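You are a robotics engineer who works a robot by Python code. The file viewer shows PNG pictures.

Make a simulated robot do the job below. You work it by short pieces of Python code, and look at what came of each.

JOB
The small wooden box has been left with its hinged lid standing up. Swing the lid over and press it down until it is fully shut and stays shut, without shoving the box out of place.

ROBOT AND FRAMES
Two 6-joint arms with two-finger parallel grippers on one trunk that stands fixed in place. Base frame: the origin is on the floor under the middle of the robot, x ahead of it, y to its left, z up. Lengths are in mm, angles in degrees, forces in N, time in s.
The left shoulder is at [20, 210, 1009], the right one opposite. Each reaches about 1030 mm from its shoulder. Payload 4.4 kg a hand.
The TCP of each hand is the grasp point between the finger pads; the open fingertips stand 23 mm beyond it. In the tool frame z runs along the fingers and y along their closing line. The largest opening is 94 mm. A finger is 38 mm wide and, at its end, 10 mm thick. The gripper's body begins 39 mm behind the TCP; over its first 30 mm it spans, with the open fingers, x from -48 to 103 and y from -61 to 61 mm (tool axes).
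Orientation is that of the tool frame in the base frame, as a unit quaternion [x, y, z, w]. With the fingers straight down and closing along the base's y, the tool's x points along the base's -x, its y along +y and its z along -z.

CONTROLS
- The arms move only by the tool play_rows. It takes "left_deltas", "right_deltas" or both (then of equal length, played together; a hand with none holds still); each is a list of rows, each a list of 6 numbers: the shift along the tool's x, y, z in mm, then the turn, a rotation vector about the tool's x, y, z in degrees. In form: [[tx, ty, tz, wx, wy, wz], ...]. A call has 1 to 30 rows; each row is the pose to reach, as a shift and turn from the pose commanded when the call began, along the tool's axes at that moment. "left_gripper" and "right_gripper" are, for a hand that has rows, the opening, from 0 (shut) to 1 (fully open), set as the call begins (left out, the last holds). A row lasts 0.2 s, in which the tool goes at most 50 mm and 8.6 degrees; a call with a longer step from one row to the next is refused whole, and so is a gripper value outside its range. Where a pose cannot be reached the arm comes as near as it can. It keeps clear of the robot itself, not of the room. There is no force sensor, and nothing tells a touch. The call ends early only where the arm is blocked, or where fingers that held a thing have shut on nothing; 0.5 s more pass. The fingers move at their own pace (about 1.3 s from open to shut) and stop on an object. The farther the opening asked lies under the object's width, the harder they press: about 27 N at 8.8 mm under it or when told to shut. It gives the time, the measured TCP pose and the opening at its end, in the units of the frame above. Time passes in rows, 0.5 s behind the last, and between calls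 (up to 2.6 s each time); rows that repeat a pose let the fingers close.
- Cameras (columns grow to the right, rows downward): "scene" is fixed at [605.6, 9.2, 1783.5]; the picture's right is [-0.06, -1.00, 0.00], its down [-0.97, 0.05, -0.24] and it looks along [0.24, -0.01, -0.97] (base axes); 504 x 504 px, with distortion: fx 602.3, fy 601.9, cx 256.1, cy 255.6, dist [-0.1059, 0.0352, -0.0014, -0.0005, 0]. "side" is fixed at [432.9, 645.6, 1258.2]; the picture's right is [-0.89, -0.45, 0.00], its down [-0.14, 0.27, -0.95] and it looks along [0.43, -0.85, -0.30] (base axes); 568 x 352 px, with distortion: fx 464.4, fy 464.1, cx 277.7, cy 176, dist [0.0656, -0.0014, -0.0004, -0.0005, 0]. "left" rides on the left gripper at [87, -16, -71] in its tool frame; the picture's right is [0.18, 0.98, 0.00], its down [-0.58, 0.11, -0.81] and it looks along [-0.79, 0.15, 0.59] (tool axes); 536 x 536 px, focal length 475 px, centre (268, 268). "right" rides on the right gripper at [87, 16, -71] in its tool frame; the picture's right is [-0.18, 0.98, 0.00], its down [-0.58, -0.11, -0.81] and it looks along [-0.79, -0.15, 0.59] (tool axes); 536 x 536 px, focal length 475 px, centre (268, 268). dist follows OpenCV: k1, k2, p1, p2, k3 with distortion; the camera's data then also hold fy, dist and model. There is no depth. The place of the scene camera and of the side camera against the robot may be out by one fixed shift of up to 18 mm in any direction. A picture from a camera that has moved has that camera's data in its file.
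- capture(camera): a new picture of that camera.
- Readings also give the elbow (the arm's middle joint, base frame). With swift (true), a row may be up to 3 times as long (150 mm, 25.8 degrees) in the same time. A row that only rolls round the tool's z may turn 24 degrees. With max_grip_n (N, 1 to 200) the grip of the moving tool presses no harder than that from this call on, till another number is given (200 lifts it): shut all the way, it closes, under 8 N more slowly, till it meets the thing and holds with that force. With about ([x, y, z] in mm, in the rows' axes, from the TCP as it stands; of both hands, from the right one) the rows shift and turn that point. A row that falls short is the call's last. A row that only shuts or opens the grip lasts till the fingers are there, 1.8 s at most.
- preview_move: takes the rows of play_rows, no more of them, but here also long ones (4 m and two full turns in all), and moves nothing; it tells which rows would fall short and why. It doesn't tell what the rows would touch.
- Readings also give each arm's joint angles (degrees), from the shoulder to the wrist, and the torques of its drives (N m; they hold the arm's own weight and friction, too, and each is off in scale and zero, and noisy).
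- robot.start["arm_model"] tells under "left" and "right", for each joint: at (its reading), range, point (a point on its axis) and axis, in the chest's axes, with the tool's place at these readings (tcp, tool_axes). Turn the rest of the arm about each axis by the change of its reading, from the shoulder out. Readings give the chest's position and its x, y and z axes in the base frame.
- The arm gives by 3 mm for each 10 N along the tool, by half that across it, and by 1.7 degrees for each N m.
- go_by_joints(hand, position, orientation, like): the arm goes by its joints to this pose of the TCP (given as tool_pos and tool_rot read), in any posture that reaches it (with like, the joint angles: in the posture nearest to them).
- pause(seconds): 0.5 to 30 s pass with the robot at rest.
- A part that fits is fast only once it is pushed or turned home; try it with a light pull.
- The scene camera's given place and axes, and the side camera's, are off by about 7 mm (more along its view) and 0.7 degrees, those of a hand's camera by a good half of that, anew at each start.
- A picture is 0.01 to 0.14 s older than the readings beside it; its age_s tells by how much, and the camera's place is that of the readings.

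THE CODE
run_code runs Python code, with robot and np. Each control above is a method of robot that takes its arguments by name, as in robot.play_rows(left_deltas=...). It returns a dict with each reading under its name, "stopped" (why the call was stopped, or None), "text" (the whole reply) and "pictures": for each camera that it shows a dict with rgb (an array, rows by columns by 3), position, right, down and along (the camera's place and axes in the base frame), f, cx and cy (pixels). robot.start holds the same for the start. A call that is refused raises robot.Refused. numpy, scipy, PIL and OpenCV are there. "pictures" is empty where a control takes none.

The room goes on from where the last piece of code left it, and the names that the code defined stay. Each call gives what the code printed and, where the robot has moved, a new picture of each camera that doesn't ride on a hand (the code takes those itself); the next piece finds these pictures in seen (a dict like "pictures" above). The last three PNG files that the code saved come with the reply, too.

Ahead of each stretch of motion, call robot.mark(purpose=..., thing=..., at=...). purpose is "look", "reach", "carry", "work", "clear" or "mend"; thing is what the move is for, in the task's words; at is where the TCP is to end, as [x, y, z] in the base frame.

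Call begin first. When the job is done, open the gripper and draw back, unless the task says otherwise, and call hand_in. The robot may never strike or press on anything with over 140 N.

Request:
begin()

```text
The code runs in /workdir/runs/start0.
time: 0.0
left_tool_pos: [557.4, 246.7, 1139.5]
left_tool_rot: [0.0, 1.0, -0.002, 0.001]
left_opening: 94.0
left_joint angles: [-14.5, 18.0, 0.0, 102.3, -21.2, 66.3, 24.3]
left_joint torques: [-7.26, -17.23, 0.63, -6.6, -1.02, 0.16, -0.03]
left_elbow: [197.8, 314.7, 1428.1]
right_tool_pos: [613.3, -313.2, 1086.4]
right_tool_rot: [0.0, 1.0, 0.0, 0.0]
right_opening: 94.0
right_joint angles: [-5.4, 25.4, 0.0, 95.4, -22.5, 63.1, 16.4]
right_joint torques: [-8.85, -23.25, -2.25, -8.5, -0.89, -0.12, 0.31]
right_elbow: [256.7, -330.4, 1397.2]
chest position: [0.5, 0.5, 1008.9]
chest axes: [[1.0, 0.0, 0.0], [0.0, 1.0, 0.0], [0.0, 0.0, 1.0]]
at 0 s; pictures: scene, side
```

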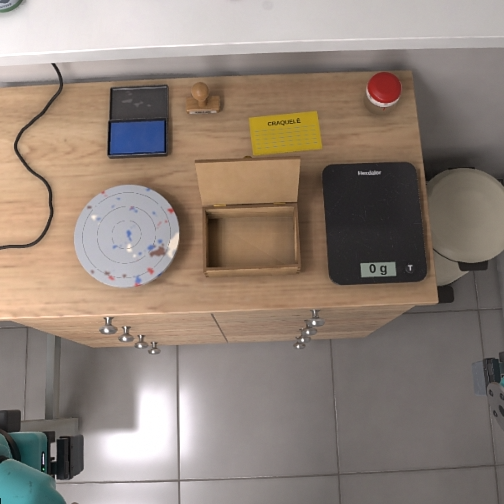

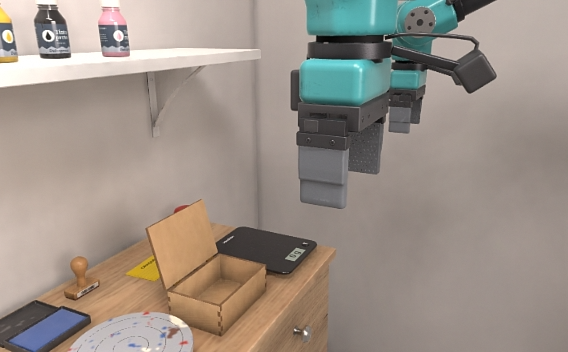

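```python
from PIL import Image
import cv2
print(robot.start.keys())
for k,v in robot.start['pictures'].items():
    print(k,{a:b for a,b in v.items() if a!='rgb'})
print(robot.start['arm_model'])
P=robot.start['pictures']
def crop(p,box,s,name):
    im=Image.fromarray(p['rgb']).crop(box)
    im=im.resize((im.width*s,im.height*s),Image.BICUBIC); im.save(name)
crop(P['scene'],(180,140,320,290),7,'a.png')
crop(P['side'],(130,185,290,345),6,'b.png')
```

```text
dict_keys(['stopped', 'text', 'time', 'left_tool_pos', 'left_tool_rot', 'left_opening', 'left_joint angles', 'left_joint torques', 'left_elbow', 'right_tool_pos', 'right_tool_rot', 'right_opening', 'right_joint angles', 'right_joint torques', 'right_elbow', 'chest position', 'chest axes', 'pictures', 'arm_model'])
scene {'position': array([ 605.6,    9.2, 1783.5]), 'right': array([-0.055 , -0.9985,  0.    ]), 'down': array([-0.9692,  0.0534, -0.2403]), 'along': array([ 0.24  , -0.0132, -0.9707]), 'f': 602.3, 'cx': 256.1, 'cy': 255.6, 'fy': 601.9, 'dist': array([-0.1059,  0.0352, -0.0014, -0.0005,  0.    ]), 'model': 'radial', 'age_s': 0.098}
right {'position': array([ 526.4, -295.9, 1156.5]), 'right': array([ 1.857e-01,  9.826e-01, -5.000e-04]), 'down': array([ 0.5807, -0.1093,  0.8067]), 'along': array([ 0.7926, -0.1502, -0.5909]), 'f': 475.1, 'cx': 268.0, 'cy': 268.0, 'age_s': 0.041}
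left {'position': array([ 469.1,  231.3, 1211. ]), 'right': array([-1.843e-01,  9.829e-01,  2.000e-04]), 'down': array([0.5795, 0.1085, 0.8076]), 'along': array([ 0.7938,  0.149 , -0.5896]), 'f': 475.1, 'cx': 268.0, 'cy': 268.0, 'age_s': 0.037}
side {'position': array([ 432.9,  645.6, 1258.2]), 'right': array([-0.8947, -0.4467,  0.    ]), 'down': array([-0.136 ,  0.2724, -0.9525]), 'along': array([ 0.4255, -0.8522, -0.3044]), 'f': 464.4, 'cx': 277.7, 'cy': 176.0, 'fy': 464.1, 'dist': array([ 0.0656, -0.0014, -0.0004, -0.0005,  0.    ]), 'model': 'radial', 'age_s': 0.084}
{'left': {'at': [-14.5, 18.0, 0.0, 102.32, -21.23, 66.29, 24.26], 'range': [[-129.0, 129.0], [-84.0, 118.0], [0.0, 0.0], [2.0, 147.0], [-164.0, 164.0], [-115.0, 115.0], [-172.0, 172.0]], 'point': [[20.0, 148.4, -167.7], [20.0, 209.6, 0.0], [62.0, 245.2, 129.0], [197.6, 314.6, 421.6], [316.7, 277.3, 409.2], [556.2, 246.9, 308.4], [556.4, 246.9, 238.4]], 'axis': [[0.0, 0.3429, 0.9394], [0.2505, 0.9094, -0.332], [0.0, 0.0, 0.0], [0.2505, 0.9094, -0.332], [-0.8357, 0.3762, 0.4001], [0.4105, 0.9119, -0.0001], [-0.002, 0.001, 1.0]], 'slides': [False, False, False, False, False, False, False], 'tcp': [556.6, 246.8, 131.4], 'tool_axes': [[-1.0, -0.0006, -0.002], [-0.0006, 1.0, -0.001], [0.002, -0.001, -1.0]]}, 'right': {'at': [-5.41, 25.35, 0.0, 95.43, -22.51, 63.06, 16.39], 'range': [[-129.0, 129.0], [-84.0, 118.0], [0.0, 0.0], [2.0, 147.0], [-164.0, 164.0], [-115.0, 115.0], [-172.0, 172.0]], 'point': [[20.0, -148.4, -167.7], [20.0, -209.6, 0.0], [79.8, -247.8, 121.0], [256.2, -327.5, 388.1], [378.5, -307.9, 368.2], [613.8, -312.3, 254.1], [613.8, -312.3, 184.1]], 'axis': [[0.0, 0.3429, -0.9394], [-0.0942, 0.9352, 0.3414], [0.0, 0.0, 0.0], [-0.0942, 0.9352, 0.3414], [0.8553, 0.2515, -0.453], [-0.2821, 0.9594, 0.0001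], [0.0, 0.0001, -1.0]], 'slides': [False, False, False, False, False, False, False], 'tcp': [613.8, -312.3, 77.1], 'tool_axes': [[-1.0, 0.0001, 0.0], [0.0001, 1.0, 0.0001], [0.0, 0.0001, -1.0]]}}
at 0 s; pictures: a.png, b.png
```

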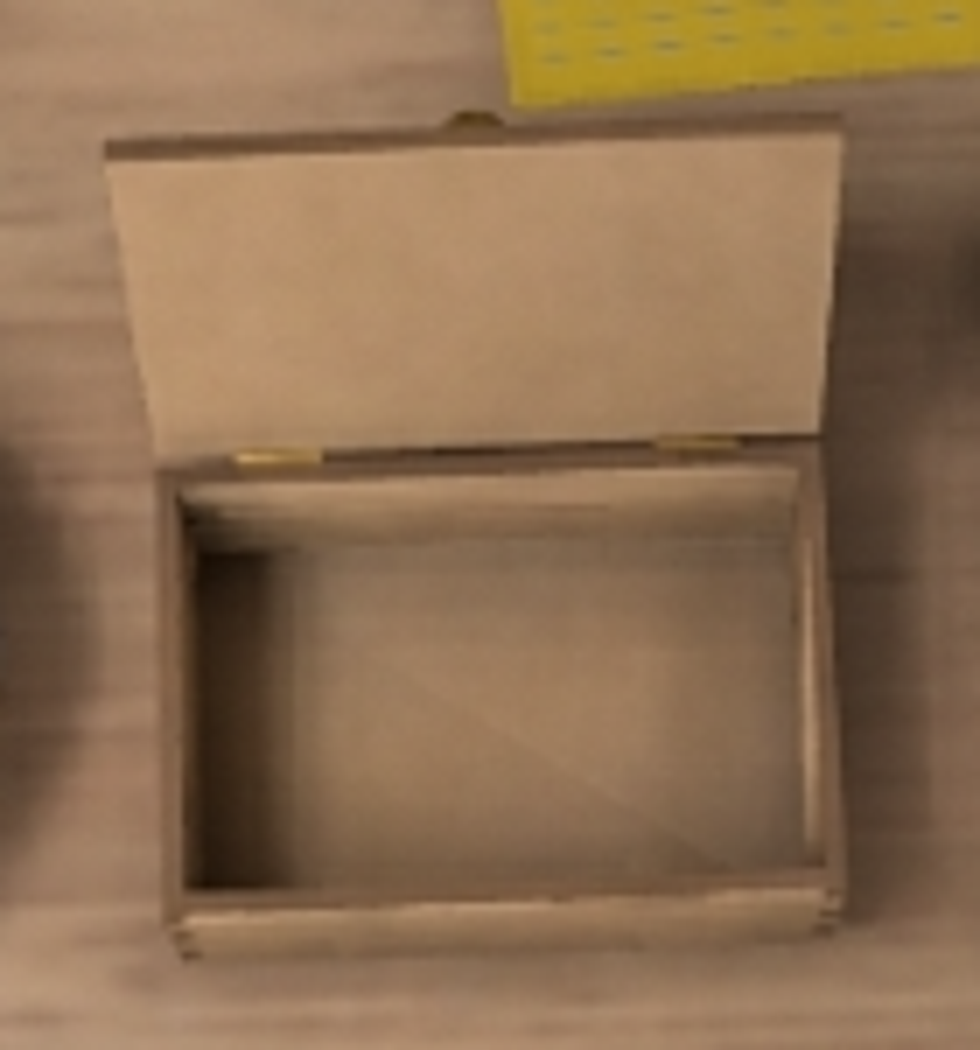

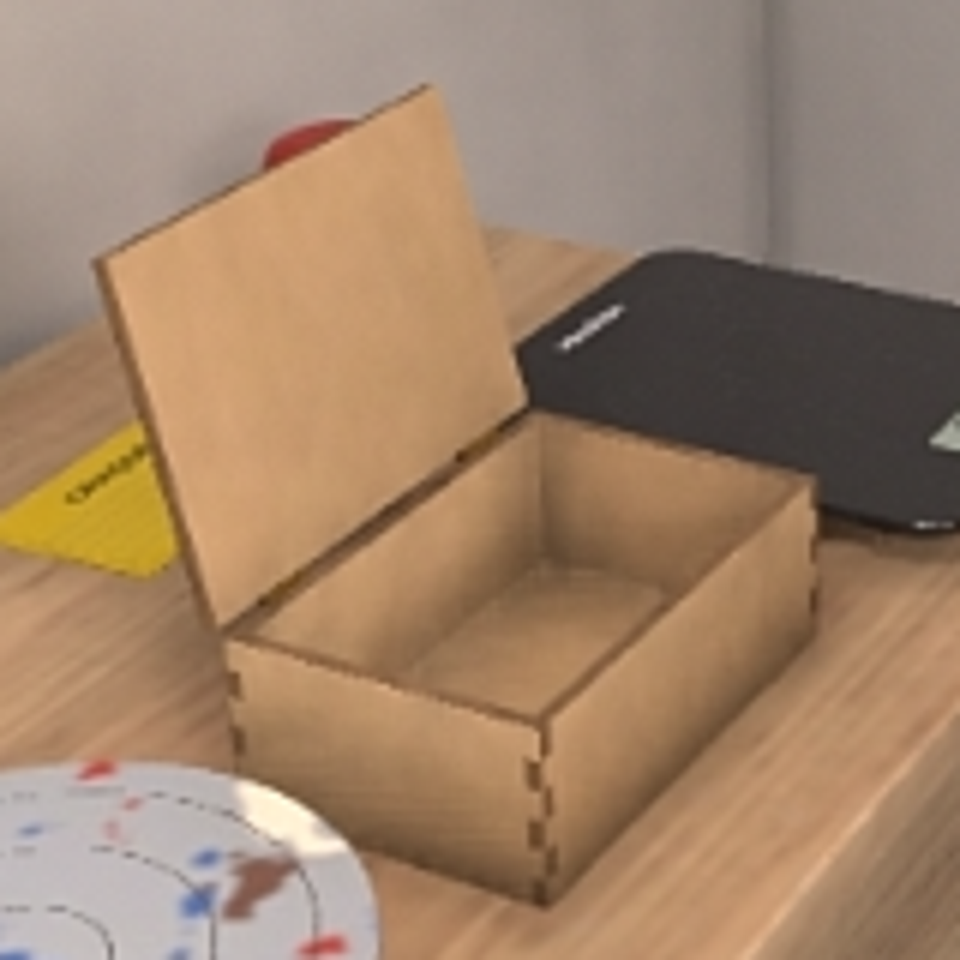

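```python
def ray(p,u,v):
    K=np.array([[p['f'],0,p['cx']],[0,p.get('fy',p['f']),p['cy']],[0,0,1]])
    d=np.array(p.get('dist',np.zeros(5)),float)
    x,y=cv2.undistortPoints(np.array([[[u,v]]],float),K,d)[0,0]
    r=p['right']*x+p['down']*y+p['along']
    return np.array(p['position'],float),r/np.linalg.norm(r)
def proj(p,X):
    X=np.atleast_2d(X)-p['position']
    c=np.stack([X@p['right'],X@p['down'],X@p['along']],1)
    K=np.array([[p['f'],0,p['cx']],[0,p.get('fy',p['f']),p['cy']],[0,0,1]])
    return cv2.projectPoints(c,np.zeros(3),np.zeros(3),K,np.array(p.get('dist',np.zeros(5)),float))[0][:,0]
def tri(rs):
    A=np.zeros((3,3));b=np.zeros(3)
    for o,d in rs:
        M=np.eye(3)-np.outer(d,d);A+=M;b+=M@o
    X=np.linalg.solve(A,b)
    return X,[np.linalg.norm(np.cross(X-o,d)) for o,d in rs]
sc=lambda u,v:(180+u/7-.5,140+v/7-.5)
sd=lambda u,v:(130+u/6-.5,185+v/6-.5)
pts={'lidTL':((107,163),(107,262)),'lidTR':((843,133),(436,86)),'hingeL':((158,470),(226,634)),'hingeR':((822,438),(530,408)),'frontL':((165,922),(545,725)),'frontR':((845,888),(816,478)),'botFL':((182,958),(547,906)),'botFR':((835,935),(815,632))}
np.set_printoptions(precision=1,suppress=True)
T={}
for k,(a,b) in pts.items():
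    X,e=tri([ray(P['scene'],*sc(*a)),ray(P['side'],*sd(*b))]);T[k]=X;print(k,X,np.array(e))
Image.fromarray(P['left']['rgb']).resize((1072,1072),Image.BICUBIC).save('l.png')
Image.fromarray(P['right']['rgb']).resize((1072,1072),Image.BICUBIC).save('r.png')
crop(P['side'],(0,0,568,352),2,'b.png')
```

```text
lidTL [967.6  82.4 926.4] [1.2 1.2]
lidTR [966.3 -78.2 926.6] [0.6 0.6]
hingeL [934.7  82.1 813.2] [1.4 1.4]
hingeR [934.5 -78.8 812.9] [0.9 0.9]
frontL [821.8  84.  815.9] [1.5 1.5]
frontR [821.6 -76.2 814.4] [1.4 1.4]
botFL [824.6  84.2 756.9] [2.6 2.6]
botFR [823.1 -77.9 755.8] [1.1 1.1]
at 0 s; pictures: l.png, r.png, b.png
```

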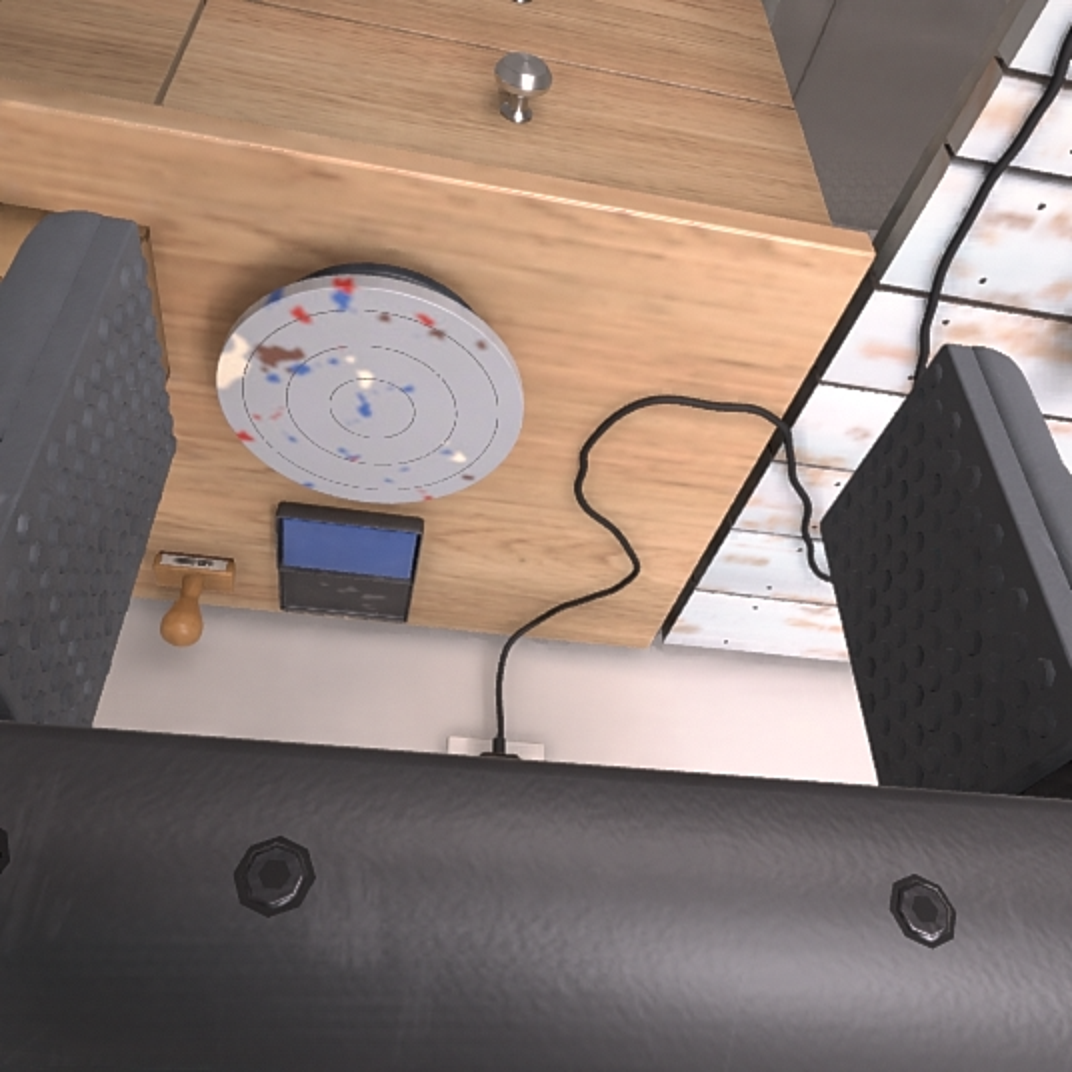

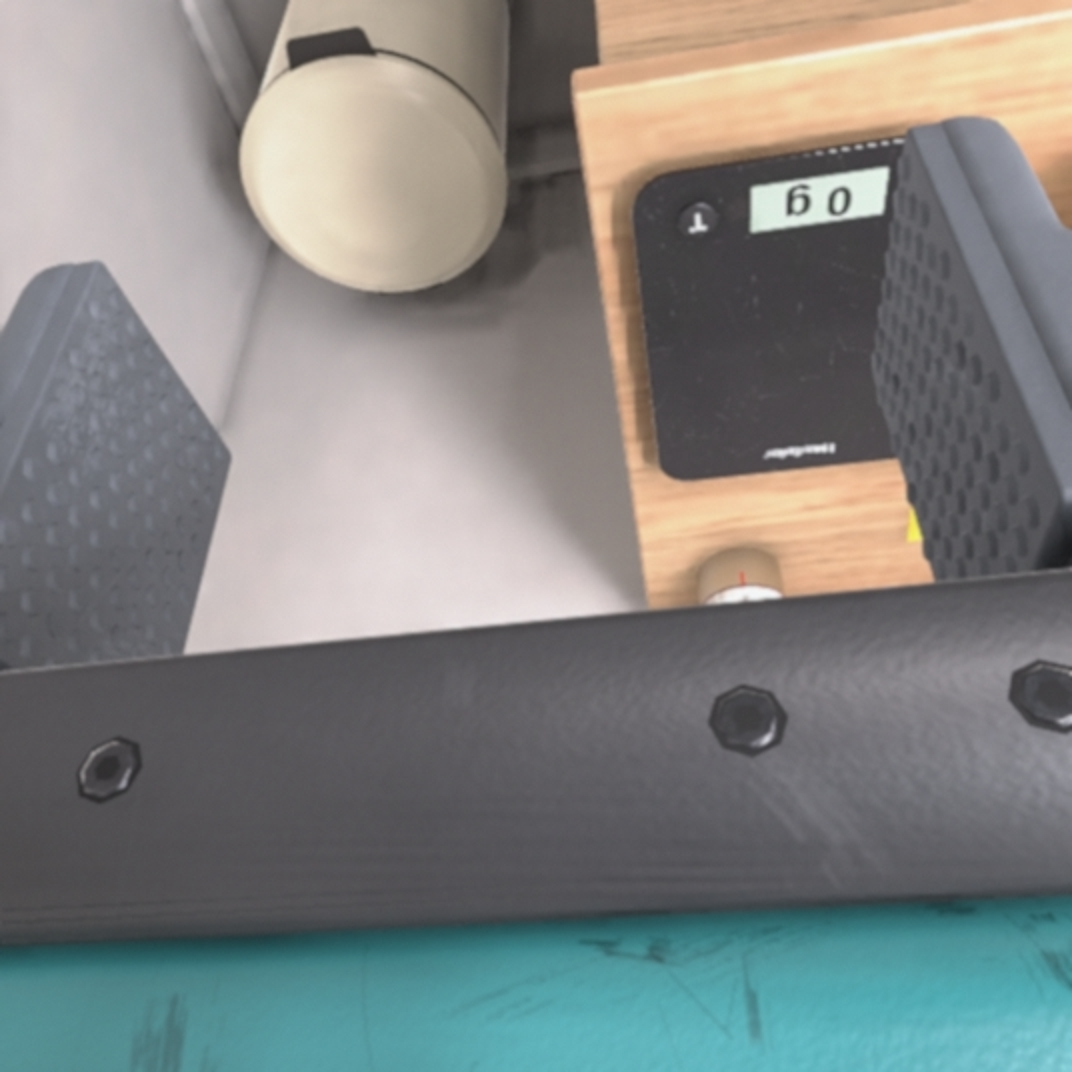

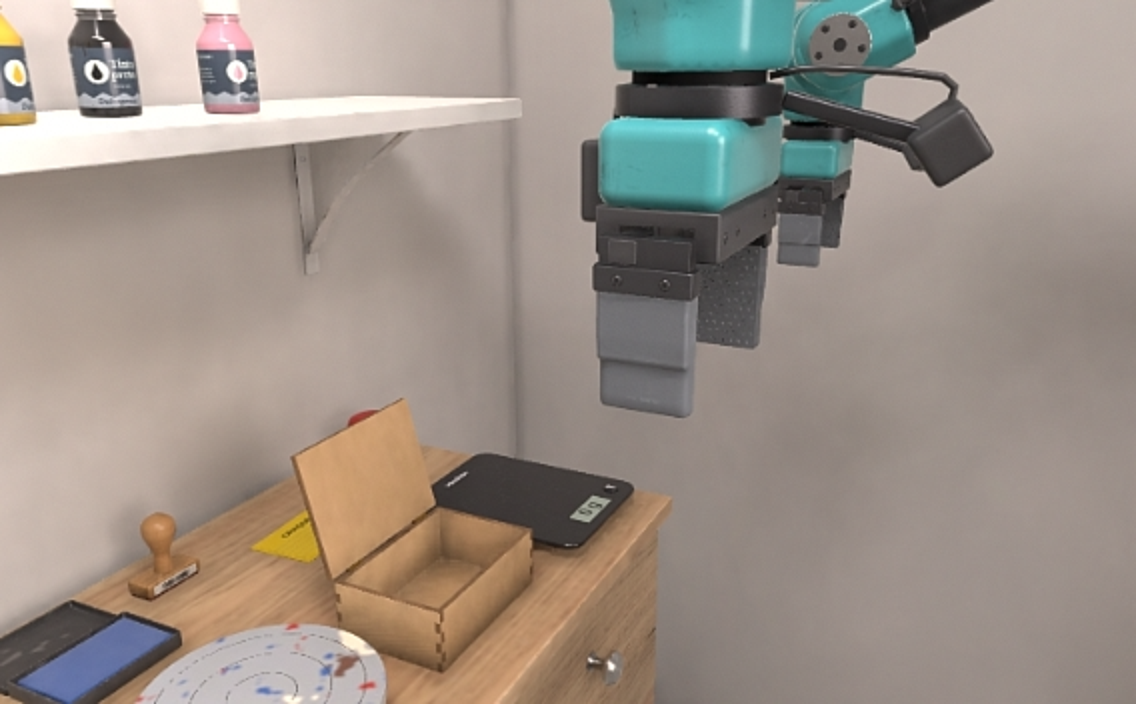

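```python
crop(P['scene'],(60,70,240,300),5,'a.png')
crop(P['side'],(0,220,340,352),4,'b.png')
crop(P['side'],(280,90,440,220),7,'c.png')
# shelf front edge (line along y): planes from both cams
def line_xz(a,b):
    (o1,d1),(o2,d2)=a,b
    t=np.linalg.solve(np.array([[d1[0],-d2[0]],[d1[2],-d2[2]]]),(o2-o1)[[0,2]])
    return o1+t[0]*d1,o2+t[1]*d2
print('shelf bottom edge',line_xz(ray(P['scene'],250,55),ray(P['side'],130,72)))
print('shelf bottom edge',line_xz(ray(P['scene'],50,63),ray(P['side'],5,86.5)))
print('table front',line_xz(ray(P['scene'],437,299),ray(P['side'],335,248)))
print('table back',line_xz(ray(P['scene'],200,78),ray(P['side'],100,262)))
for s in (-1,1):
  for t in (-1,1):
    print(s,t,proj(P['side'],np.array([557.4+19*s,246.7+47*t,1139.5-23])),proj(P['side'],np.array([557.4+19*s,246.7+57*t,1139.5-23])),proj(P['side'],np.array([613.3+19*s,-313.2+57*t,1086.4-23])))
```

```text
shelf bottom edge (array([ 984.7,   -4.9, 1188.5]), array([ 984.7,   67.8, 1188.5]))
shelf bottom edge (array([ 991.4,  222.5, 1185.6]), array([ 991.4,  270.4, 1185.6]))
table front (array([ 765.5, -318.3,  747.5]), array([ 765.5, -332.1,  747.5]))
table back (array([1220.2,   83.7,  747.9]), array([1220.2,  -29.3,  747.9]))
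-1 -1 [[382.  175.2]] [[384.5 172.5]] [[423.3 122.8]]
-1 1 [[353.  205.7]] [[349.2 209.7]] [[412.3 133.3]]
1 -1 [[345.7 170.2]] [[348.7 167.8]] [[405.  121.3]]
1 1 [[310.8 198.5]] [[306.3 202.2]] [[392.4 131.4]]
at 0 s; pictures: a.png, b.png, c.png
```

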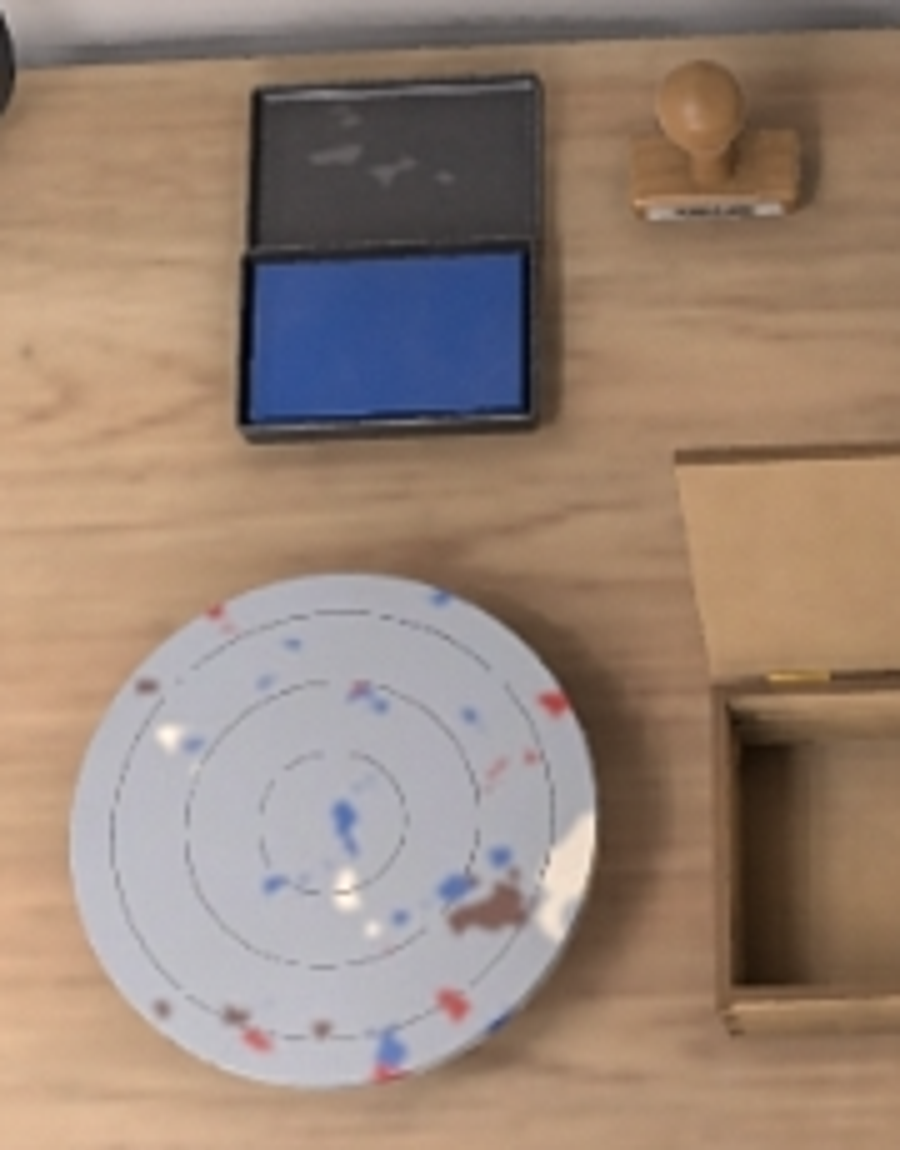

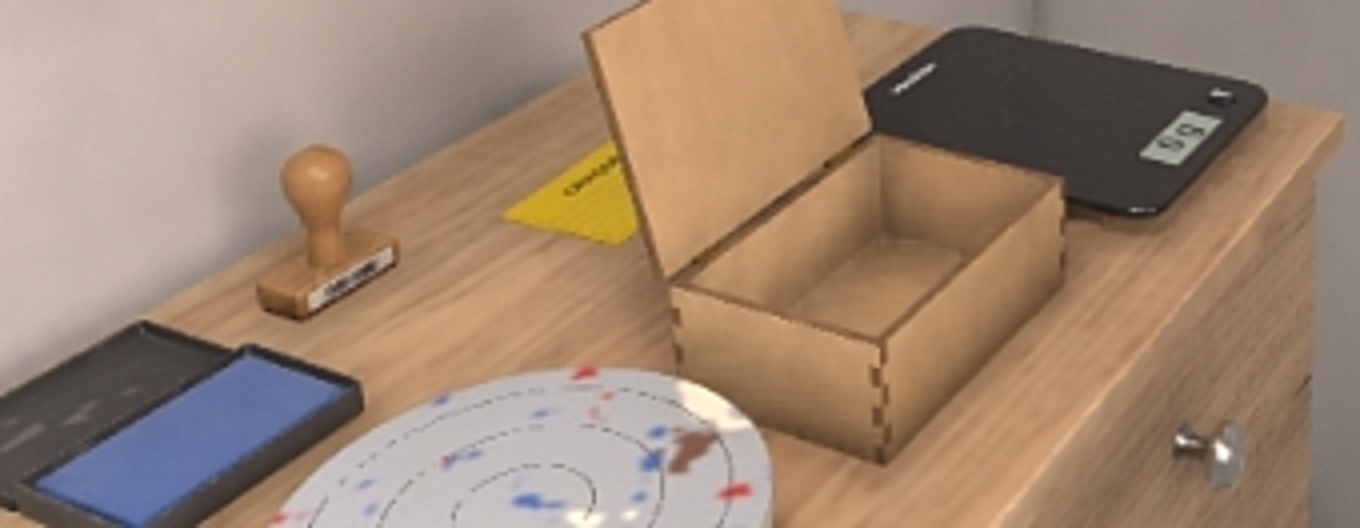

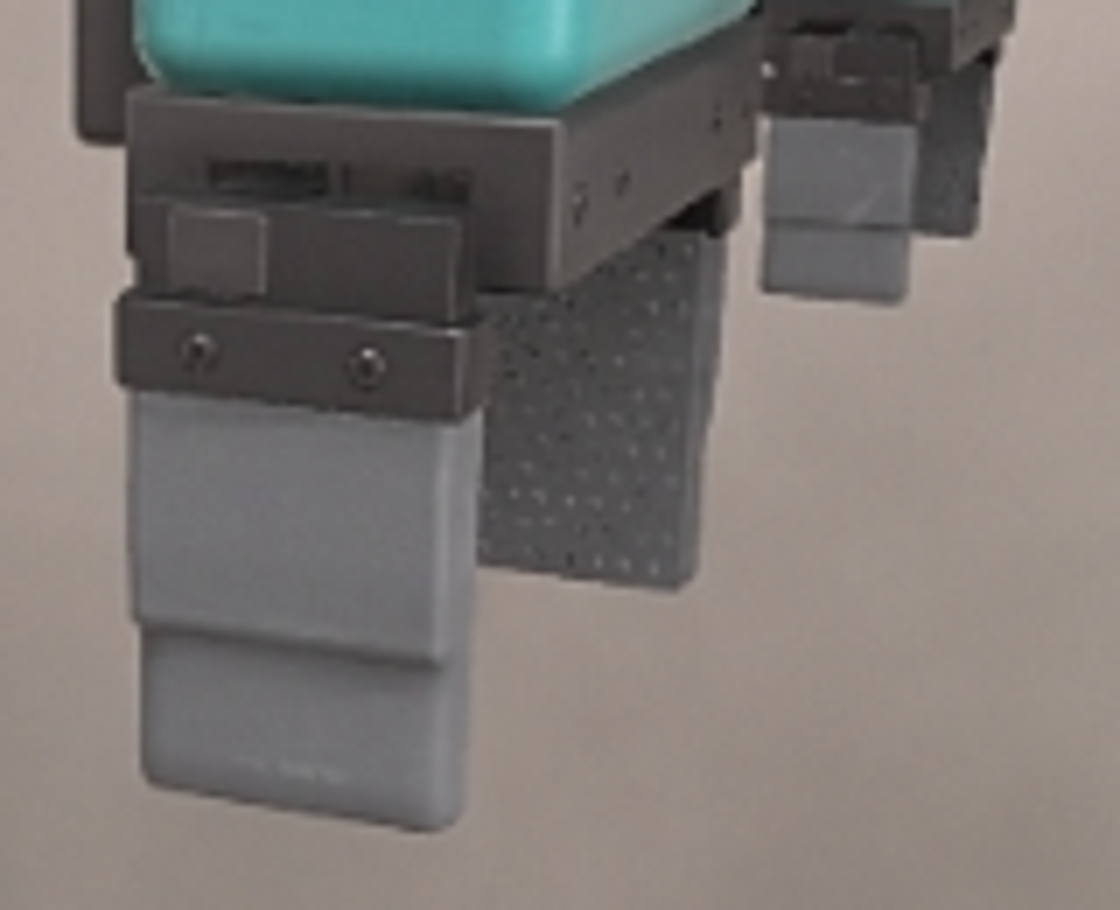

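```python
from scipy.optimize import least_squares
from scipy.spatial.transform import Rotation as Rot, Slerp
s5=lambda u,v:(60+u/5-.5,70+v/5-.5)
d4=lambda u,v:(u/4-.5,220+v/4-.5)
h2=lambda u,v:(u/2-.5,v/2-.5)
obs={k:{'scene':sc(*a),'side':sd(*b)} for k,(a,b) in pts.items()}
obs.update({
'red1':{'scene':s5(553,703),'side':d4(585,373),'left':h2(245,436)},
'red2':{'scene':s5(454,1004),'side':d4(735,491),'left':h2(302,315)},
'blue1':{'scene':s5(500,857),'side':d4(657,432),'left':h2(273,378)},
'blue2':{'scene':s5(440,599),'side':d4(441,400),'left':h2(308,485)},
'red3':{'scene':s5(215,611),'side':d4(279,519),'left':h2(428,497)},
'brown1':{'scene':s5(162,1008),'left':h2(482,345)},
'stamp':{'scene':s5(701,104),'side':d4(317,178),'left':h2(181,626)},
'padFR':{'scene':s5(522,410),'side':d4(346,384),'left':h2(283,518)},
'T':{'scene':(409.5,268),'side':d4(1221,94),'right':h2(698,221)},
'logo':{'scene':(369,172.5),'side':d4(914,78),'right':h2(800,451)},
'corner':{'scene':(437.5,298.5),'side':d4(1344,114),'right':h2(575,92)},
})
obs['botFL']['left']=h2(149,227)
known=[('side',np.array([576.4,303.7,1116.5]),(299.9,201.8)),('side',np.array([538.4,293.7,1116.5]),(346.6,205.9)),('side',np.array([538.4,199.7,1116.5]),(376.4,174)),('side',np.array([632.3,-256.2,1063.4]),(388.5,131.2)),('side',np.array([594.3,-256.2,1063.4]),(408.8,132.8))]
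cams=dict(P); mount={k:k for k in P}
def adj(p,d):
    B=np.stack([p['right'],p['down'],p['along']],1)
    B2=B@Rot.from_rotvec(np.radians(d[3:])).as_matrix()
    q=dict(p);q['position']=p['position']+B@d[:3];q['right'],q['down'],q['along']=B2.T
    return q
names=['scene','side','left','right']
def bundle():
    ks=list(obs)
    X0=[tri([ray(cams[c],*uv) for c,uv in obs[k].items()])[0] for k in ks]
    def un(x):
        D={n:x[6*i:6*i+6] for i,n in enumerate(names)}
        return D,{c:adj(cams[c],D[mount[c]]) for c in cams},x[24:].reshape(-1,3)
    def f(x):
        D,C,X=un(x);r=[]
        for n in names: r+=list(D[n]/(np.array([8,8,10,.5,.5,.5]) if n in('scene','side') else np.array([2.5,2.5,3.5,.3,.3,.3])))
        for k,Xk in zip(ks,X):
            for c,uv in obs[k].items(): r+=list((proj(C[c],Xk)[0]-uv)/.7)
        for c,Xk,uv in known: r+=list((proj(C[c],Xk)[0]-uv)/1.0)
        return np.array(r)
    s=least_squares(f,np.r_[np.zeros(24),np.ravel(X0)])
    D,C,X=un(s.x);print(s.cost,D)
    return C,dict(zip(ks,X))
C,W=bundle()
for k in W: print(k,W[k])
print('shelf',line_xz(ray(C['scene'],180,58),ray(C['side'],130,72)))
AM=robot.start['arm_model']; CH=np.array(robot.start['chest position'])
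def fk(h,q,full=False):
    m=AM[h];R=np.eye(3);t=np.zeros(3);J=[]
    for i in range(7):
        a=np.array(m['axis'][i]);p=np.array(m['point'][i]);J.append(R@p+t+CH)
        if not a.any(): continue
        Ri=Rot.from_rotvec(a/np.linalg.norm(a)*np.radians(q[i]-m['at'][i])).as_matrix()
        t=R@(p-Ri@p)+t;R=R@Ri
    out=(R@np.array(m['tcp'])+t+CH,R@np.array(m['tool_axes']).T)
    return out+(J,) if full else out
for e in (2,10,20,30,40,50):
    q=list(AM['left']['at']);q[3]=e;J=fk('left',q,True)[2];print(e,np.linalg.norm(J[5]-J[1]))
```

```text
14.934408639574826 {'scene': array([ 1.9,  3.4, -4.2, -0.2,  0.1,  0. ]), 'side': array([4.3, 0.5, 0.8, 0.1, 0.2, 0.6]), 'left': array([ 0.8, -3.1,  0.8,  0.5,  0.1,  0.2]), 'right': array([ 0.9,  2.8,  4.2, -0.3,  0.1, -0.1])}
lidTL [960.3  79.6 930.2]
lidTR [958.9 -81.  929.7]
hingeL [927.9  79.4 817.1]
hingeR [927.5 -81.6 816. ]
frontL [815.6  81.5 818.5]
frontR [815.3 -79.  816.1]
botFL [818.4  81.8 759.4]
botFR [816.8 -80.6 757.7]
red1 [928.4 135.1 805.6]
red2 [824.7 170.8 805.6]
blue1 [875.  154.  805.6]
blue2 [968.8 173.4 805.8]
red3 [968.6 252.1 805.1]
brown1 [828.8 269.3 805.1]
stamp [1146.    76.2  818.8]
padFR [1052.4  149.4  773.6]
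T [ 811.9 -272.   778.4]
logo [ 990.5 -219.   775.3]
corner [ 755.  -320.9  753.3]
shelf (array([ 978.7,   70.8, 1191.2]), array([ 978.7,   61.7, 1191.2]))
2 842.793080872575
10 847.4519925674982
20 847.5741461736473
30 841.3627754977057
40 828.8677770766182
50 810.1897672530404
at 0 s; pictures: none, as the robot has not moved
```

```python
def Rpy(p,yaw):
    p,yaw=np.radians([p,yaw])
    z=np.array([np.cos(p)*np.cos(yaw),np.cos(p)*np.sin(yaw),-np.sin(p)]);y=np.array([-np.sin(yaw),np.cos(yaw),0])
    return np.stack([np.cross(y,z),y,z],1)
def ik(h,pos,R,q0):
    idx=[0,1,3,4,5,6]
    def f(x):
        q=np.zeros(7);q[idx]=x;p,Rq=fk(h,q)
        return np.r_[p-pos,200*Rot.from_matrix(R.T@Rq).as_rotvec()]
    s=least_squares(f,np.array(q0)[idx]);q=np.zeros(7);q[idx]=s.x;return q,np.sqrt(2*s.cost)
def boxpts(x,y,z,st=1.5):
    g=[np.linspace(a,b,max(2,int((b-a)/st)+1)) for a,b in (x,y,z)]
    G=np.stack(np.meshgrid(*g,indexing='ij'),-1);m=np.ones(G.shape[:3],bool);m[1:-1,1:-1,1:-1]=False
    return G[m]
FING=np.vstack([boxpts((-19,19),(-10,10),(4,23),1),boxpts((-19,19),(-13,13),(-39,4),1)])
BODY=np.vstack([boxpts((-48,36),(-61,61),(-110,-39),3),boxpts((55,115),(-42,12),(-105,-42),3)])
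HG=np.array([928,0,817.]);LL=116;LT=4.5;YL=80.;YR=-81.
def lidax(th):
    t=np.radians(th);return np.stack([[-np.cos(t),0,np.sin(t)],[0,1,0],[np.sin(t),0,np.cos(t)]],1)
def dbox(Q,lo,hi):
    d=np.maximum(np.array(lo)-Q,Q-np.array(hi));return (np.linalg.norm(np.maximum(d,0),axis=1)+np.minimum(d.max(1),0)).min()
def dlid(S,pos,R,th): return dbox((S@R.T+pos-HG)@lidax(th),(0,YR,0),(LL,YL,LT))
cor=np.array([19,-10,23.])
def touch(th,R,r0,y0):
    A=lidax(th);n=70
    for _ in range(200):
        pos=HG+A@np.array([r0,y0,n])-R@cor;d=dlid(FING,pos,R,th)
        if d<0.05:break
        n-=d
    return pos,n
q=AM['left']['at']
for th,p,yw in [(106,22,-44),(98,26,-47),(90,31,-49),(80,37,-50),(70,44,-50),(55,53,-47),(40,61,-43),(20,70,-37),(0,76,-32)]:
    R=Rpy(p,yw);y0=np.interp(th,[0,70,106],[55,60,68]);pos,n=touch(th,R,np.interp(th,[0,106],[96,86]),y0)
    q,e=ik('left',pos,R,q);B=BODY@R.T+pos
    print(th,pos,round(n,1),q,round(e,1),'wrist',round(np.linalg.norm(pos-177*R[:,2]-[20.5,210,1009])),'body-lid',round(dlid(BODY,pos,R,th)),'fall',round(min(dlid(BODY,pos,R,t) for t in np.linspace(0,th,12))),'minz',round(B[:,2].min()))
```

```text
106 [977.5  85.1 917.6] 30.2 [   1.4   76.8    0.    43.7 -108.1  -31.2   70.2] 0.0 wrist 839 body-lid 26 fall -2 minz 827
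98 [964.2  82.1 926.5] 25.5 [   1.6   74.5    0.    45.2 -117.9  -33.2   77.4] 0.0 wrist 835 body-lid 26 fall -2 minz 842
90 [951.   78.5 932.6] 22.0 [   1.6   72.7    0.    45.8 -128.7  -34.9   86.1] 0.0 wrist 831 body-lid 25 fall 3 minz 856
80 [935.1  74.  936.5] 19.6 [   1.1   70.5    0.    47.  -140.1  -36.2   95.5] 0.0 wrist 825 body-lid 25 fall 15 minz 870
70 [914.9  69.  935. ] 12.8 [   0.3   68.2    0.    49.2 -152.2  -37.2  105.9] 0.0 wrist 815 body-lid 27 fall 24 minz 881
55 [887.8  64.8 923.8] 4.5 [  -1.    65.7    0.    52.5 -167.5  -37.8  121.3] 0.0 wrist 799 body-lid 30 fall 30 minz 888
40 [871.1  61.4 909.1] 4.5 [  -2.4   65.8    0.    51.3 -180.3  -42.   135.9] 0.0 wrist 795 body-lid 35 fall 35 minz 890
20 [855.1  58.4 881.5] 4.5 [  -3.8   68.     0.    48.5 -191.3  -48.6  150.3] 0.0 wrist 796 body-lid 45 fall 45 minz 882
0 [848.2  56.7 848.4] 4.5 [  -4.2   71.5    0.    44.5 -196.3  -53.9  158.6] 0.0 wrist 802 body-lid 56 fall 56 minz 861
at 0 s; pictures: none, as the robot has not moved
```

```python
cmd={'left':(np.array(robot.start['left_tool_pos']),Rot.from_quat(robot.start['left_tool_rot']).as_matrix())}
def rows(poses,h='left'):
    p0,R0=cmd[h]
    return [[float(v) for v in np.r_[R0.T@(p-p0),np.degrees(Rot.from_matrix(R0.T@R).as_rotvec())]] for p,R in poses]
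def play(poses,h='left',**k):
    r=robot.play_rows(**{h+'_deltas':rows(poses,h)},**k);cmd[h]=poses[-1];print(r['text']);print('cmd',poses[-1][0],np.round(Rot.from_matrix(poses[-1][1]).as_quat(),3).tolist());return r
def bez(Ps,s):
    Ps=[np.array(p,float) for p in Ps]
    while len(Ps)>1: Ps=[a*(1-s)+b*s for a,b in zip(Ps,Ps[1:])]
    return Ps[0]
Rc=Rpy(24,-45);pc,_=touch(106,Rc,86,68)
phook=pc+Rc[:,1]*9
ppre=phook-Rc[:,2]*60
print(pc,phook,ppre)
p0,R0=cmd['left'];sl=Slerp([0,1],Rot.from_matrix([R0,Rc]))
N=16;ss=[(1-np.cos(np.pi*(i+1)/N))/2 for i in range(N)]
app=[(bez([p0,p0+[130,-5,-25],ppre-Rc[:,2]*100,ppre],s),sl(s).as_matrix()) for s in ss]
q=AM['left']['at']
for p,R in app+[(phook-Rc[:,2]*30,Rc),(phook,Rc),(pc,Rc)]:
    q,e=ik('left',p,R,q);J=fk('left',q,True)[2];print(p,q,round(e,1),J[3],J[5],round((BODY@R.T+p)[:,2].min()))
for th,p,yw in [(98,27,-47),(90,31,-49),(80,37,-50),(70,44,-50),(55,53,-47),(40,61,-43),(20,70,-37),(0,76,-32)]:
    R=Rpy(p,yw);y0=np.interp(th,[0,70,106],[55,60,68]);pos,n=touch(th,R,np.interp(th,[0,106],[96,86]),y0)
    q,e=ik('left',pos,R,q);print(th,pos,q,round(e,1))
print(robot.preview_move(left_deltas=rows(app+[(phook-Rc[:,2]*30,Rc),(phook,Rc),(pc,Rc)]))['text'])
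```

```text
[977.7  84.5 918.3] [984.   90.8 918.3] [945.3 129.6 942.7]
[ 561.2  246.5 1138.8] [-14.3  18.3   0.  102.1 -21.1  65.5  23.7] 0.0 [ 200.4  314.7 1429.6] [ 558.9  247.9 1315.7] 1177
[ 572.5  245.9 1136.2] [-13.9  19.    0.  101.3 -21.2  63.5  22.1] 0.0 [ 206.   313.9 1427.4] [ 564.8  249.7 1313. ] 1172
[ 591.5  244.5 1131. ] [-13.2  20.3   0.  100.  -21.1  60.2  19.6] 0.0 [ 216.1  312.4 1423.1] [ 575.1  252.3 1307.1] 1161
[ 618.   241.8 1122.3] [-12.2  22.4   0.   98.1 -20.8  55.5  16. ] 0.0 [ 231.5  310.  1416.1] [ 590.2  255.4 1296.6] 1144
[ 651.3  237.3 1109.3] [-11.   25.3   0.   95.6 -19.8  49.8  11.4] 0.0 [ 252.6  306.5 1405.3] [ 610.2  258.6 1280.1] 1120
[ 690.2  230.7 1091.8] [ -9.7  29.    0.   92.2 -17.6  43.5   5.2] 0.0 [ 279.3  301.9 1389.6] [ 634.9  261.3 1257.1] 1090
[ 732.6  221.7 1070.6] [ -8.4  33.6   0.   87.6 -13.4  37.2  -2.9] 0.0 [ 310.2  295.8 1368.1] [ 663.1  263.1 1228. ] 1056
[ 775.9  210.5 1047. ] [ -7.1  38.9   0.   81.6  -6.5  32.1 -13.8] 0.0 [ 343.3  288.3 1340.5] [ 693.4  263.8 1194.2] 1018
[ 817.3  197.6 1022.9] [ -5.9  44.6   0.   74.1   3.6  29.  -27.5] 0.0 [ 375.9  280.1 1307.4] [ 723.8  263.  1158.3] 981
[ 854.3  183.8 1000.4] [ -4.7  50.3   0.   65.7  15.3  28.4 -42.2] 0.0 [ 405.3  272.2 1270.4] [ 752.3  260.9 1122.8] 946
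[885.3 169.8 981. ] [ -3.5  55.8   0.   57.3  26.1  29.7 -55.5] 0.0 [ 429.4  264.9 1232.7] [ 777.3  257.8 1090.3] 916
[909.2 156.8 965.7] [ -2.6  60.6   0.   49.7  34.5  31.9 -65.7] 0.0 [ 447.7  258.1 1197.4] [ 797.6  254.  1062.8] 892
[926.3 145.5 954.8] [ -2.   64.7   0.   43.3  40.5  34.3 -72.9] 0.0 [ 460.3  251.8 1167.4] [ 812.9  250.2 1041.4] 875
[937.4 136.9 947.7] [ -1.6  67.6   0.   38.5  44.3  36.3 -77.4] 0.0 [ 468.4  246.5 1144.6] [ 823.2  246.9 1026.4] 863
[943.4 131.4 943.9] [ -1.4  69.5   0.   35.4  46.5  37.6 -79.9] 0.0 [ 472.7  243.  1130.4] [ 829.   244.6 1017.6] 857
[945.3 129.6 942.7] [ -1.3  70.1   0.   34.4  47.2  38.1 -80.6] 0.0 [ 474.   241.8 1125.6] [ 830.9  243.9 1014.8] 855
[964.7 110.2 930.5] [ -2.5  76.6   0.   23.2  42.3  40.6 -74. ] 0.0 [ 484.4  214.3 1080.1] [ 850.3  224.5 1002.5] 842
[984.   90.8 918.3] [ -3.9  86.5   0.    4.8  35.5  45.4 -64.6] 6.4 [ 488.6  175.9 1008.2] [862.  203.3 989.5] 830
[977.7  84.5 918.3] [ -4.2  86.6   0.    4.8  35.4  46.  -64.4] 1.1 [ 488.4  173.1 1008.6] [862.  198.4 990.2] 830
98 [964.5  81.7 926.7] [ -5.   91.3   0.   -7.3  29.3  55.  -57.8] 0.0
90 [951.   78.5 932.6] [ -5.9  92.7   0.  -12.1  25.   61.3 -54.6] 0.0
80 [935.1  74.  936.5] [ -7.3  94.    0.  -16.2  18.9  67.7 -50.6] 0.0
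70 [914.9  69.  935. ] [ -8.9  96.1   0.  -21.1  12.2  74.6 -46.3] 0.0
55 [887.8  64.8 923.8] [-11.   99.6   0.  -27.3   3.4  82.3 -40.1] 0.0
40 [871.1  61.4 909.1] [-12.6 101.3   0.  -28.3  -3.8  86.6 -34.6] 0.0
20 [855.1  58.4 881.5] [-13.8 103.    0.  -27.  -11.   90.2 -27.4] 0.0
0 [848.2  56.7 848.4] [-14.  104.2   0.  -23.9 -14.8  90.8 -21.5] 0.0
left hand would fall short: row 18 (row 18: the arm is stretched; short by 11.0 mm and 0.0 degrees; another posture of the arm reaches the last pose)
at 0 s; pictures: scene, side
```

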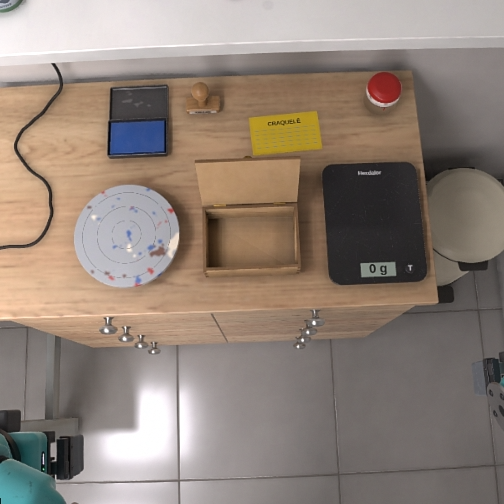

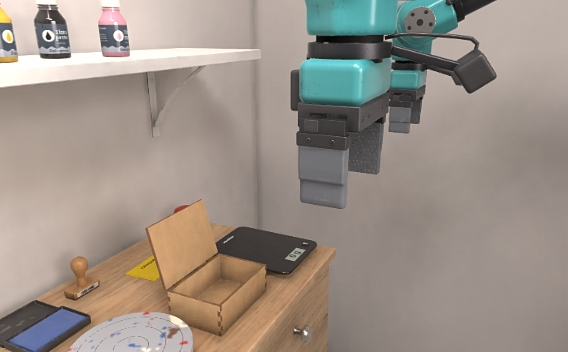

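```python
q0=[-1.3,70.1,0,34.4,47.2,38.1,-80.6]
def fingers(w):
    a=np.vstack([boxpts((-19,19),(0,10),(4,23),1),boxpts((-19,19),(0,14),(-39,4),1)])+[0,w/2,0]
    return a,a*[1,-1,1]
print('closed')
for p in (10,18,25,32):
  for yw in (-32,-37,-42):
    R=Rpy(p,yw);pos,_=touch(106,R,86,68);ph=pos+R[:,1]*8
    q,e=ik('left',ph,R,q0);print(p,yw,ph,q,round(e,1),round(dlid(BODY,pos,R,106)),round(min(dlid(BODY,pos,R,t) for t in np.linspace(0,106,12))),round((BODY@R.T+pos)[:,2].min()))
print('open')
FA,FB=fingers(94)
for p in (18,25,32):
  for yw in (-45,-52,-58,-64):
    R=Rpy(p,yw);A=lidax(106);n=70
    for _ in range(200):
        pos=HG+A@np.array([86,64,n])-R@[19,47,23];d=dlid(FA,pos,R,106)
        if d<.05:break
        n-=d
    ph=pos+R[:,1]*8
    q,e=ik('left',ph,R,q0);print(p,yw,ph,q,round(e,1),round(dlid(BODY,pos,R,106)),round(dlid(FB,pos,R,106)),round((BODY@R.T+pos)[:,2].min()))
```

```text
closed
10 -32 [981.6  93.5 911.8] [  -1.1   77.6    0.    28.7   77.6   25.1 -103.9] 0.0 21 -2 806
10 -37 [980.5  94.  912.8] [ -0.8  79.1   0.   24.7  71.1  31.  -98. ] 0.0 26 -2 807
10 -42 [979.6  94.3 913.7] [ -0.5  81.7   0.   18.4  65.3  37.5 -92.2] 0.0 30 -2 808
18 -32 [985.2  91.7 914.1] [ -4.   77.8   0.   26.6  52.   23.2 -78.7] 0.0 20 -2 818
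18 -37 [983.1  92.  915.3] [ -3.3  79.3   0.   22.5  50.8  30.  -78.5] 0.0 24 -2 819
18 -42 [981.9  92.1 916.2] [ -2.7  82.5   0.   14.7  48.   38.1 -76.1] 0.0 27 -2 820
25 -32 [987.8  90.1 915.9] [ -6.   79.2   0.   23.5  30.9  25.8 -57.9] 0.0 17 -2 829
25 -37 [985.5  90.1 917.1] [ -5.2  81.4   0.   17.4  33.   33.5 -61.3] 0.0 21 -2 831
25 -42 [984.2  90.  918. ] [ -4.5  86.5   0.    5.2  32.3  43.4 -60.9] 2.4 24 -2 832
32 -32 [990.4  88.3 917.3] [ -7.4  86.    0.    8.5  13.8  37.6 -40.8] 0.2 15 -2 842
32 -37 [987.9  88.1 918.5] [ -6.7  85.7   0.    7.5  18.8  41.2 -47.6] 4.4 19 -2 843
32 -42 [987.   87.7 919.3] [ -6.   85.5   0.    6.8  22.8  44.6 -53.4] 10.5 21 -2 844
open
18 -45 [941.   47.7 916.8] [ -4.4  73.3   0.   36.4  62.   32.4 -93.5] 0.0 26 35 820
18 -52 [935.6  52.6 917.8] [ -3.4  74.7   0.   32.2  58.6  41.2 -92. ] 0.0 29 46 821
18 -58 [932.4  56.9 918.5] [ -2.6  77.1   0.   26.   55.6  49.6 -89.9] 0.0 31 53 822
18 -64 [929.9  61.3 919. ] [ -2.   81.7   0.   15.2  52.4  59.5 -86.1] 0.0 33 60 823
25 -45 [943.2  45.5 918.5] [ -6.5  73.6   0.   34.6  45.8  32.1 -77.9] 0.0 23 33 832
25 -52 [938.1  50.1 919.4] [ -5.3  75.2   0.   29.9  45.6  41.4 -80. ] 0.0 26 45 833
25 -58 [934.2  54.2 920.2] [ -4.4  77.6   0.   23.6  44.6  50.1 -80.5] 0.0 28 53 834
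25 -64 [930.8  58.4 920.9] [ -3.7  83.1   0.   10.6  42.5  61.4 -78.1] 0.0 30 61 834
32 -45 [946.   43.1 919.8] [ -8.4  74.9   0.   31.4  30.5  34.9 -63.2] 0.0 21 29 845
32 -52 [939.9  47.4 920.9] [ -7.1  76.5   0.   26.3  33.   44.  -68.5] 0.0 24 42 846
32 -58 [935.7  51.3 921.7] [ -6.2  79.4   0.   18.7  33.6  53.1 -70.9] 0.0 26 52 846
32 -64 [932.5  55.4 922.2] [ -5.5  85.1   0.    5.2  33.2  64.2 -70.7] 3.5 27 60 847
at 0 s; pictures: none, as the robot has not moved
```

```python
for uv in [(992,152),(940,187),(958,100),(908,145),(950,75)]:
    for yy in (215,245):
        o,d=ray(C['side'],*h2(*uv));X=o+d*(yy-o[1])/d[1];print(uv,R0.T@(X-p0),end=' ')
    print()
from scipy.interpolate import PchipInterpolator as PC
TH=[0,20,40,55,70,80,90,98,106]
fp=PC(TH,[68,64,57,50,42,36,30,25,21]);fy=PC(TH,[-34,-38,-43,-46,-47,-46,-44,-42,-39])
fr=PC([0,106],[97,92]);fy0=PC([0,70,106],[50,58,66])
def swing(th):
    R=Rpy(fp(th),fy(th));pos,n=touch(th,R,float(fr(th)),float(fy0(th)));return pos,R
pc,Rc=swing(106)
ppre=pc+[-22,42,14]
sl=Slerp([0,1],Rot.from_matrix([R0,Rc]))
N=16;ss=[(1-np.cos(np.pi*(i+1)/N))/2 for i in range(N)]
app=[(bez([p0,p0+[130,-10,-30],ppre+[-100,45,55],ppre],s),sl(s).as_matrix()) for s in ss]
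hook=[(bez([ppre,pc+[8,22,2],pc],s),Rc) for s in (.2,.5,.78,1)]
q=AM['left']['at']
for p,R in app+hook:
    q,e=ik('left',p,R,q);print(p,q,round(e,1),round(dlid(FING,p,R,106)),round(dlid(BODY,p,R,106)),round((BODY@R.T+p)[:,2].min()))
ths=[100,92,84,76,68,60,50,40,20,0];sw=[swing(t) for t in ths]
for th,(p,R) in zip(ths,sw):
    q,e=ik('left',p,R,q);print(th,p,q,round(e,1),round(dlid(BODY,p,R,th)),round(min(dlid(BODY,p,R,t) for t in np.linspace(0,th,12))),round((BODY@R.T+p)[:,2].min()))
print(robot.preview_move(left_deltas=rows(app+hook+sw))['text'])
```

```text
(992, 152) [114.2 -32.  -78.4] (992, 152) [115.2  -2.  -81.3] 
(940, 187) [ 96.7 -32.  -63.6] (940, 187) [ 98.9  -2.  -67.5] 
(958, 100) [ 99.2 -32.1 -98.6] (958, 100) [ 101.2   -2.1 -100.1] 
(908, 145) [ 82.3 -32.  -80.4] (908, 145) [ 85.5  -2.  -83.2] 
(950, 75) [  95.   -32.1 -108.3] (950, 75) [  97.3   -2.1 -109.1] 
[ 561.2  246.4 1138.6] [-14.4  18.3   0.  102.1 -21.2  65.4  23.8] 0.0 451 444 1177
[ 572.4  245.3 1135.7] [-14.   19.    0.  101.5 -21.4  63.3  22.6] 0.0 440 437 1172
[ 591.1  243.  1130.1] [-13.4  20.3   0.  100.4 -21.6  59.6  20.6] 0.0 421 423 1160
[ 616.8  238.9 1121.1] [-12.6  22.2   0.   99.  -21.7  54.6  17.9] 0.0 394 404 1142
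[ 649.   232.5 1108.1] [-11.6  24.9   0.   97.1 -21.4  48.2  14.5] 0.0 359 379 1118
[ 686.3  223.5 1090.9] [-10.6  28.3   0.   94.6 -20.4  41.   10. ] 0.0 318 348 1088
[ 727.2  212.2 1070.2] [ -9.5  32.6   0.   91.2 -17.9  33.5   4. ] 0.0 272 312 1053
[ 769.4  199.  1047.1] [ -8.4  37.6   0.   86.4 -12.5  26.6  -4.9] 0.0 224 272 1015
[ 810.8  184.8 1023.4] [ -7.4  43.2   0.   79.6  -2.3  21.9 -18.6] 0.0 177 232 978
[ 849.2  170.6 1000.6] [ -6.2  49.    0.   70.9  12.4  20.3 -36.3] 0.0 133 193 942
[882.9 157.4 980.4] [ -4.9  54.6   0.   61.8  27.   21.4 -53.5] 0.0 95 156 911
[910.7 145.9 963.8] [ -3.6  59.9   0.   53.3  38.1  23.8 -66.5] 0.0 64 124 886
[932.2 136.8 951.2] [ -2.7  64.4   0.   45.8  45.3  26.6 -75. ] 0.0 42 100 867
[947.2 130.2 942.6] [ -2.   68.1   0.   39.8  49.4  29.  -79.7] 0.0 30 82 854
[956.  126.3 937.7] [ -1.7  70.5   0.   35.7  51.3  30.7 -81.8] 0.0 25 72 846
[958.9 125.  936. ] [ -1.6  71.3   0.   34.2  51.8  31.3 -82.4] 0.0 24 69 844
[969.4 116.9 931.6] [ -2.2  74.3   0.   28.8  48.5  32.3 -78.3] 0.0 22 55 839
[979.4 104.5 926.5] [ -3.1  78.1   0.   22.2  44.5  33.7 -73.3] 0.0 16 39 834
[982.6  92.6 923.4] [ -3.9  80.    0.   19.3  42.7  33.9 -71. ] 0.0 8 28 831
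[980.9  83.  922. ] [ -4.5  79.7   0.   20.6  43.3  32.8 -71.6] 0.0 0 23 830
100 [970.9  80.8 929.2] [ -5.   77.3   0.   24.1  40.2  34.6 -70.1] 0.0 23 -2 841
92 [957.9  77.3 936.4] [ -6.   74.7   0.   28.1  34.1  36.5 -65.9] 0.0 23 -1 856
84 [944.7  73.8 940.7] [ -7.1  72.5   0.   31.8  28.1  38.2 -61.7] 0.0 23 10 868
76 [925.6  70.4 941.1] [ -8.2  69.3   0.   38.4  23.1  37.9 -58.6] 0.0 27 20 877
68 [908.6  67.3 938. ] [ -9.3  67.1   0.   43.9  17.5  37.4 -54.3] 0.0 29 27 883
60 [893.3  64.5 931.9] [-10.3  65.3   0.   48.9  11.8  36.4 -49. ] 0.0 31 31 885
50 [878.5  61.3 922.2] [-11.4  64.3   0.   53.4   4.6  35.9 -41.5] 0.0 32 32 885
40 [867.3  58.6 911.2] [-12.4  63.9   0.   56.7  -2.5  35.7 -33.2] 0.0 35 35 884
20 [850.9  55.  883.1] [-13.4  64.6   0.   61.  -13.1  36.1 -18.9] 0.0 43 43 870
0 [844.1  53.3 849.9] [-13.4  66.8   0.   62.1 -18.7  36.4 -10.2] 0.0 52 52 846
every row is in reach
at 0 s; pictures: scene, side
```

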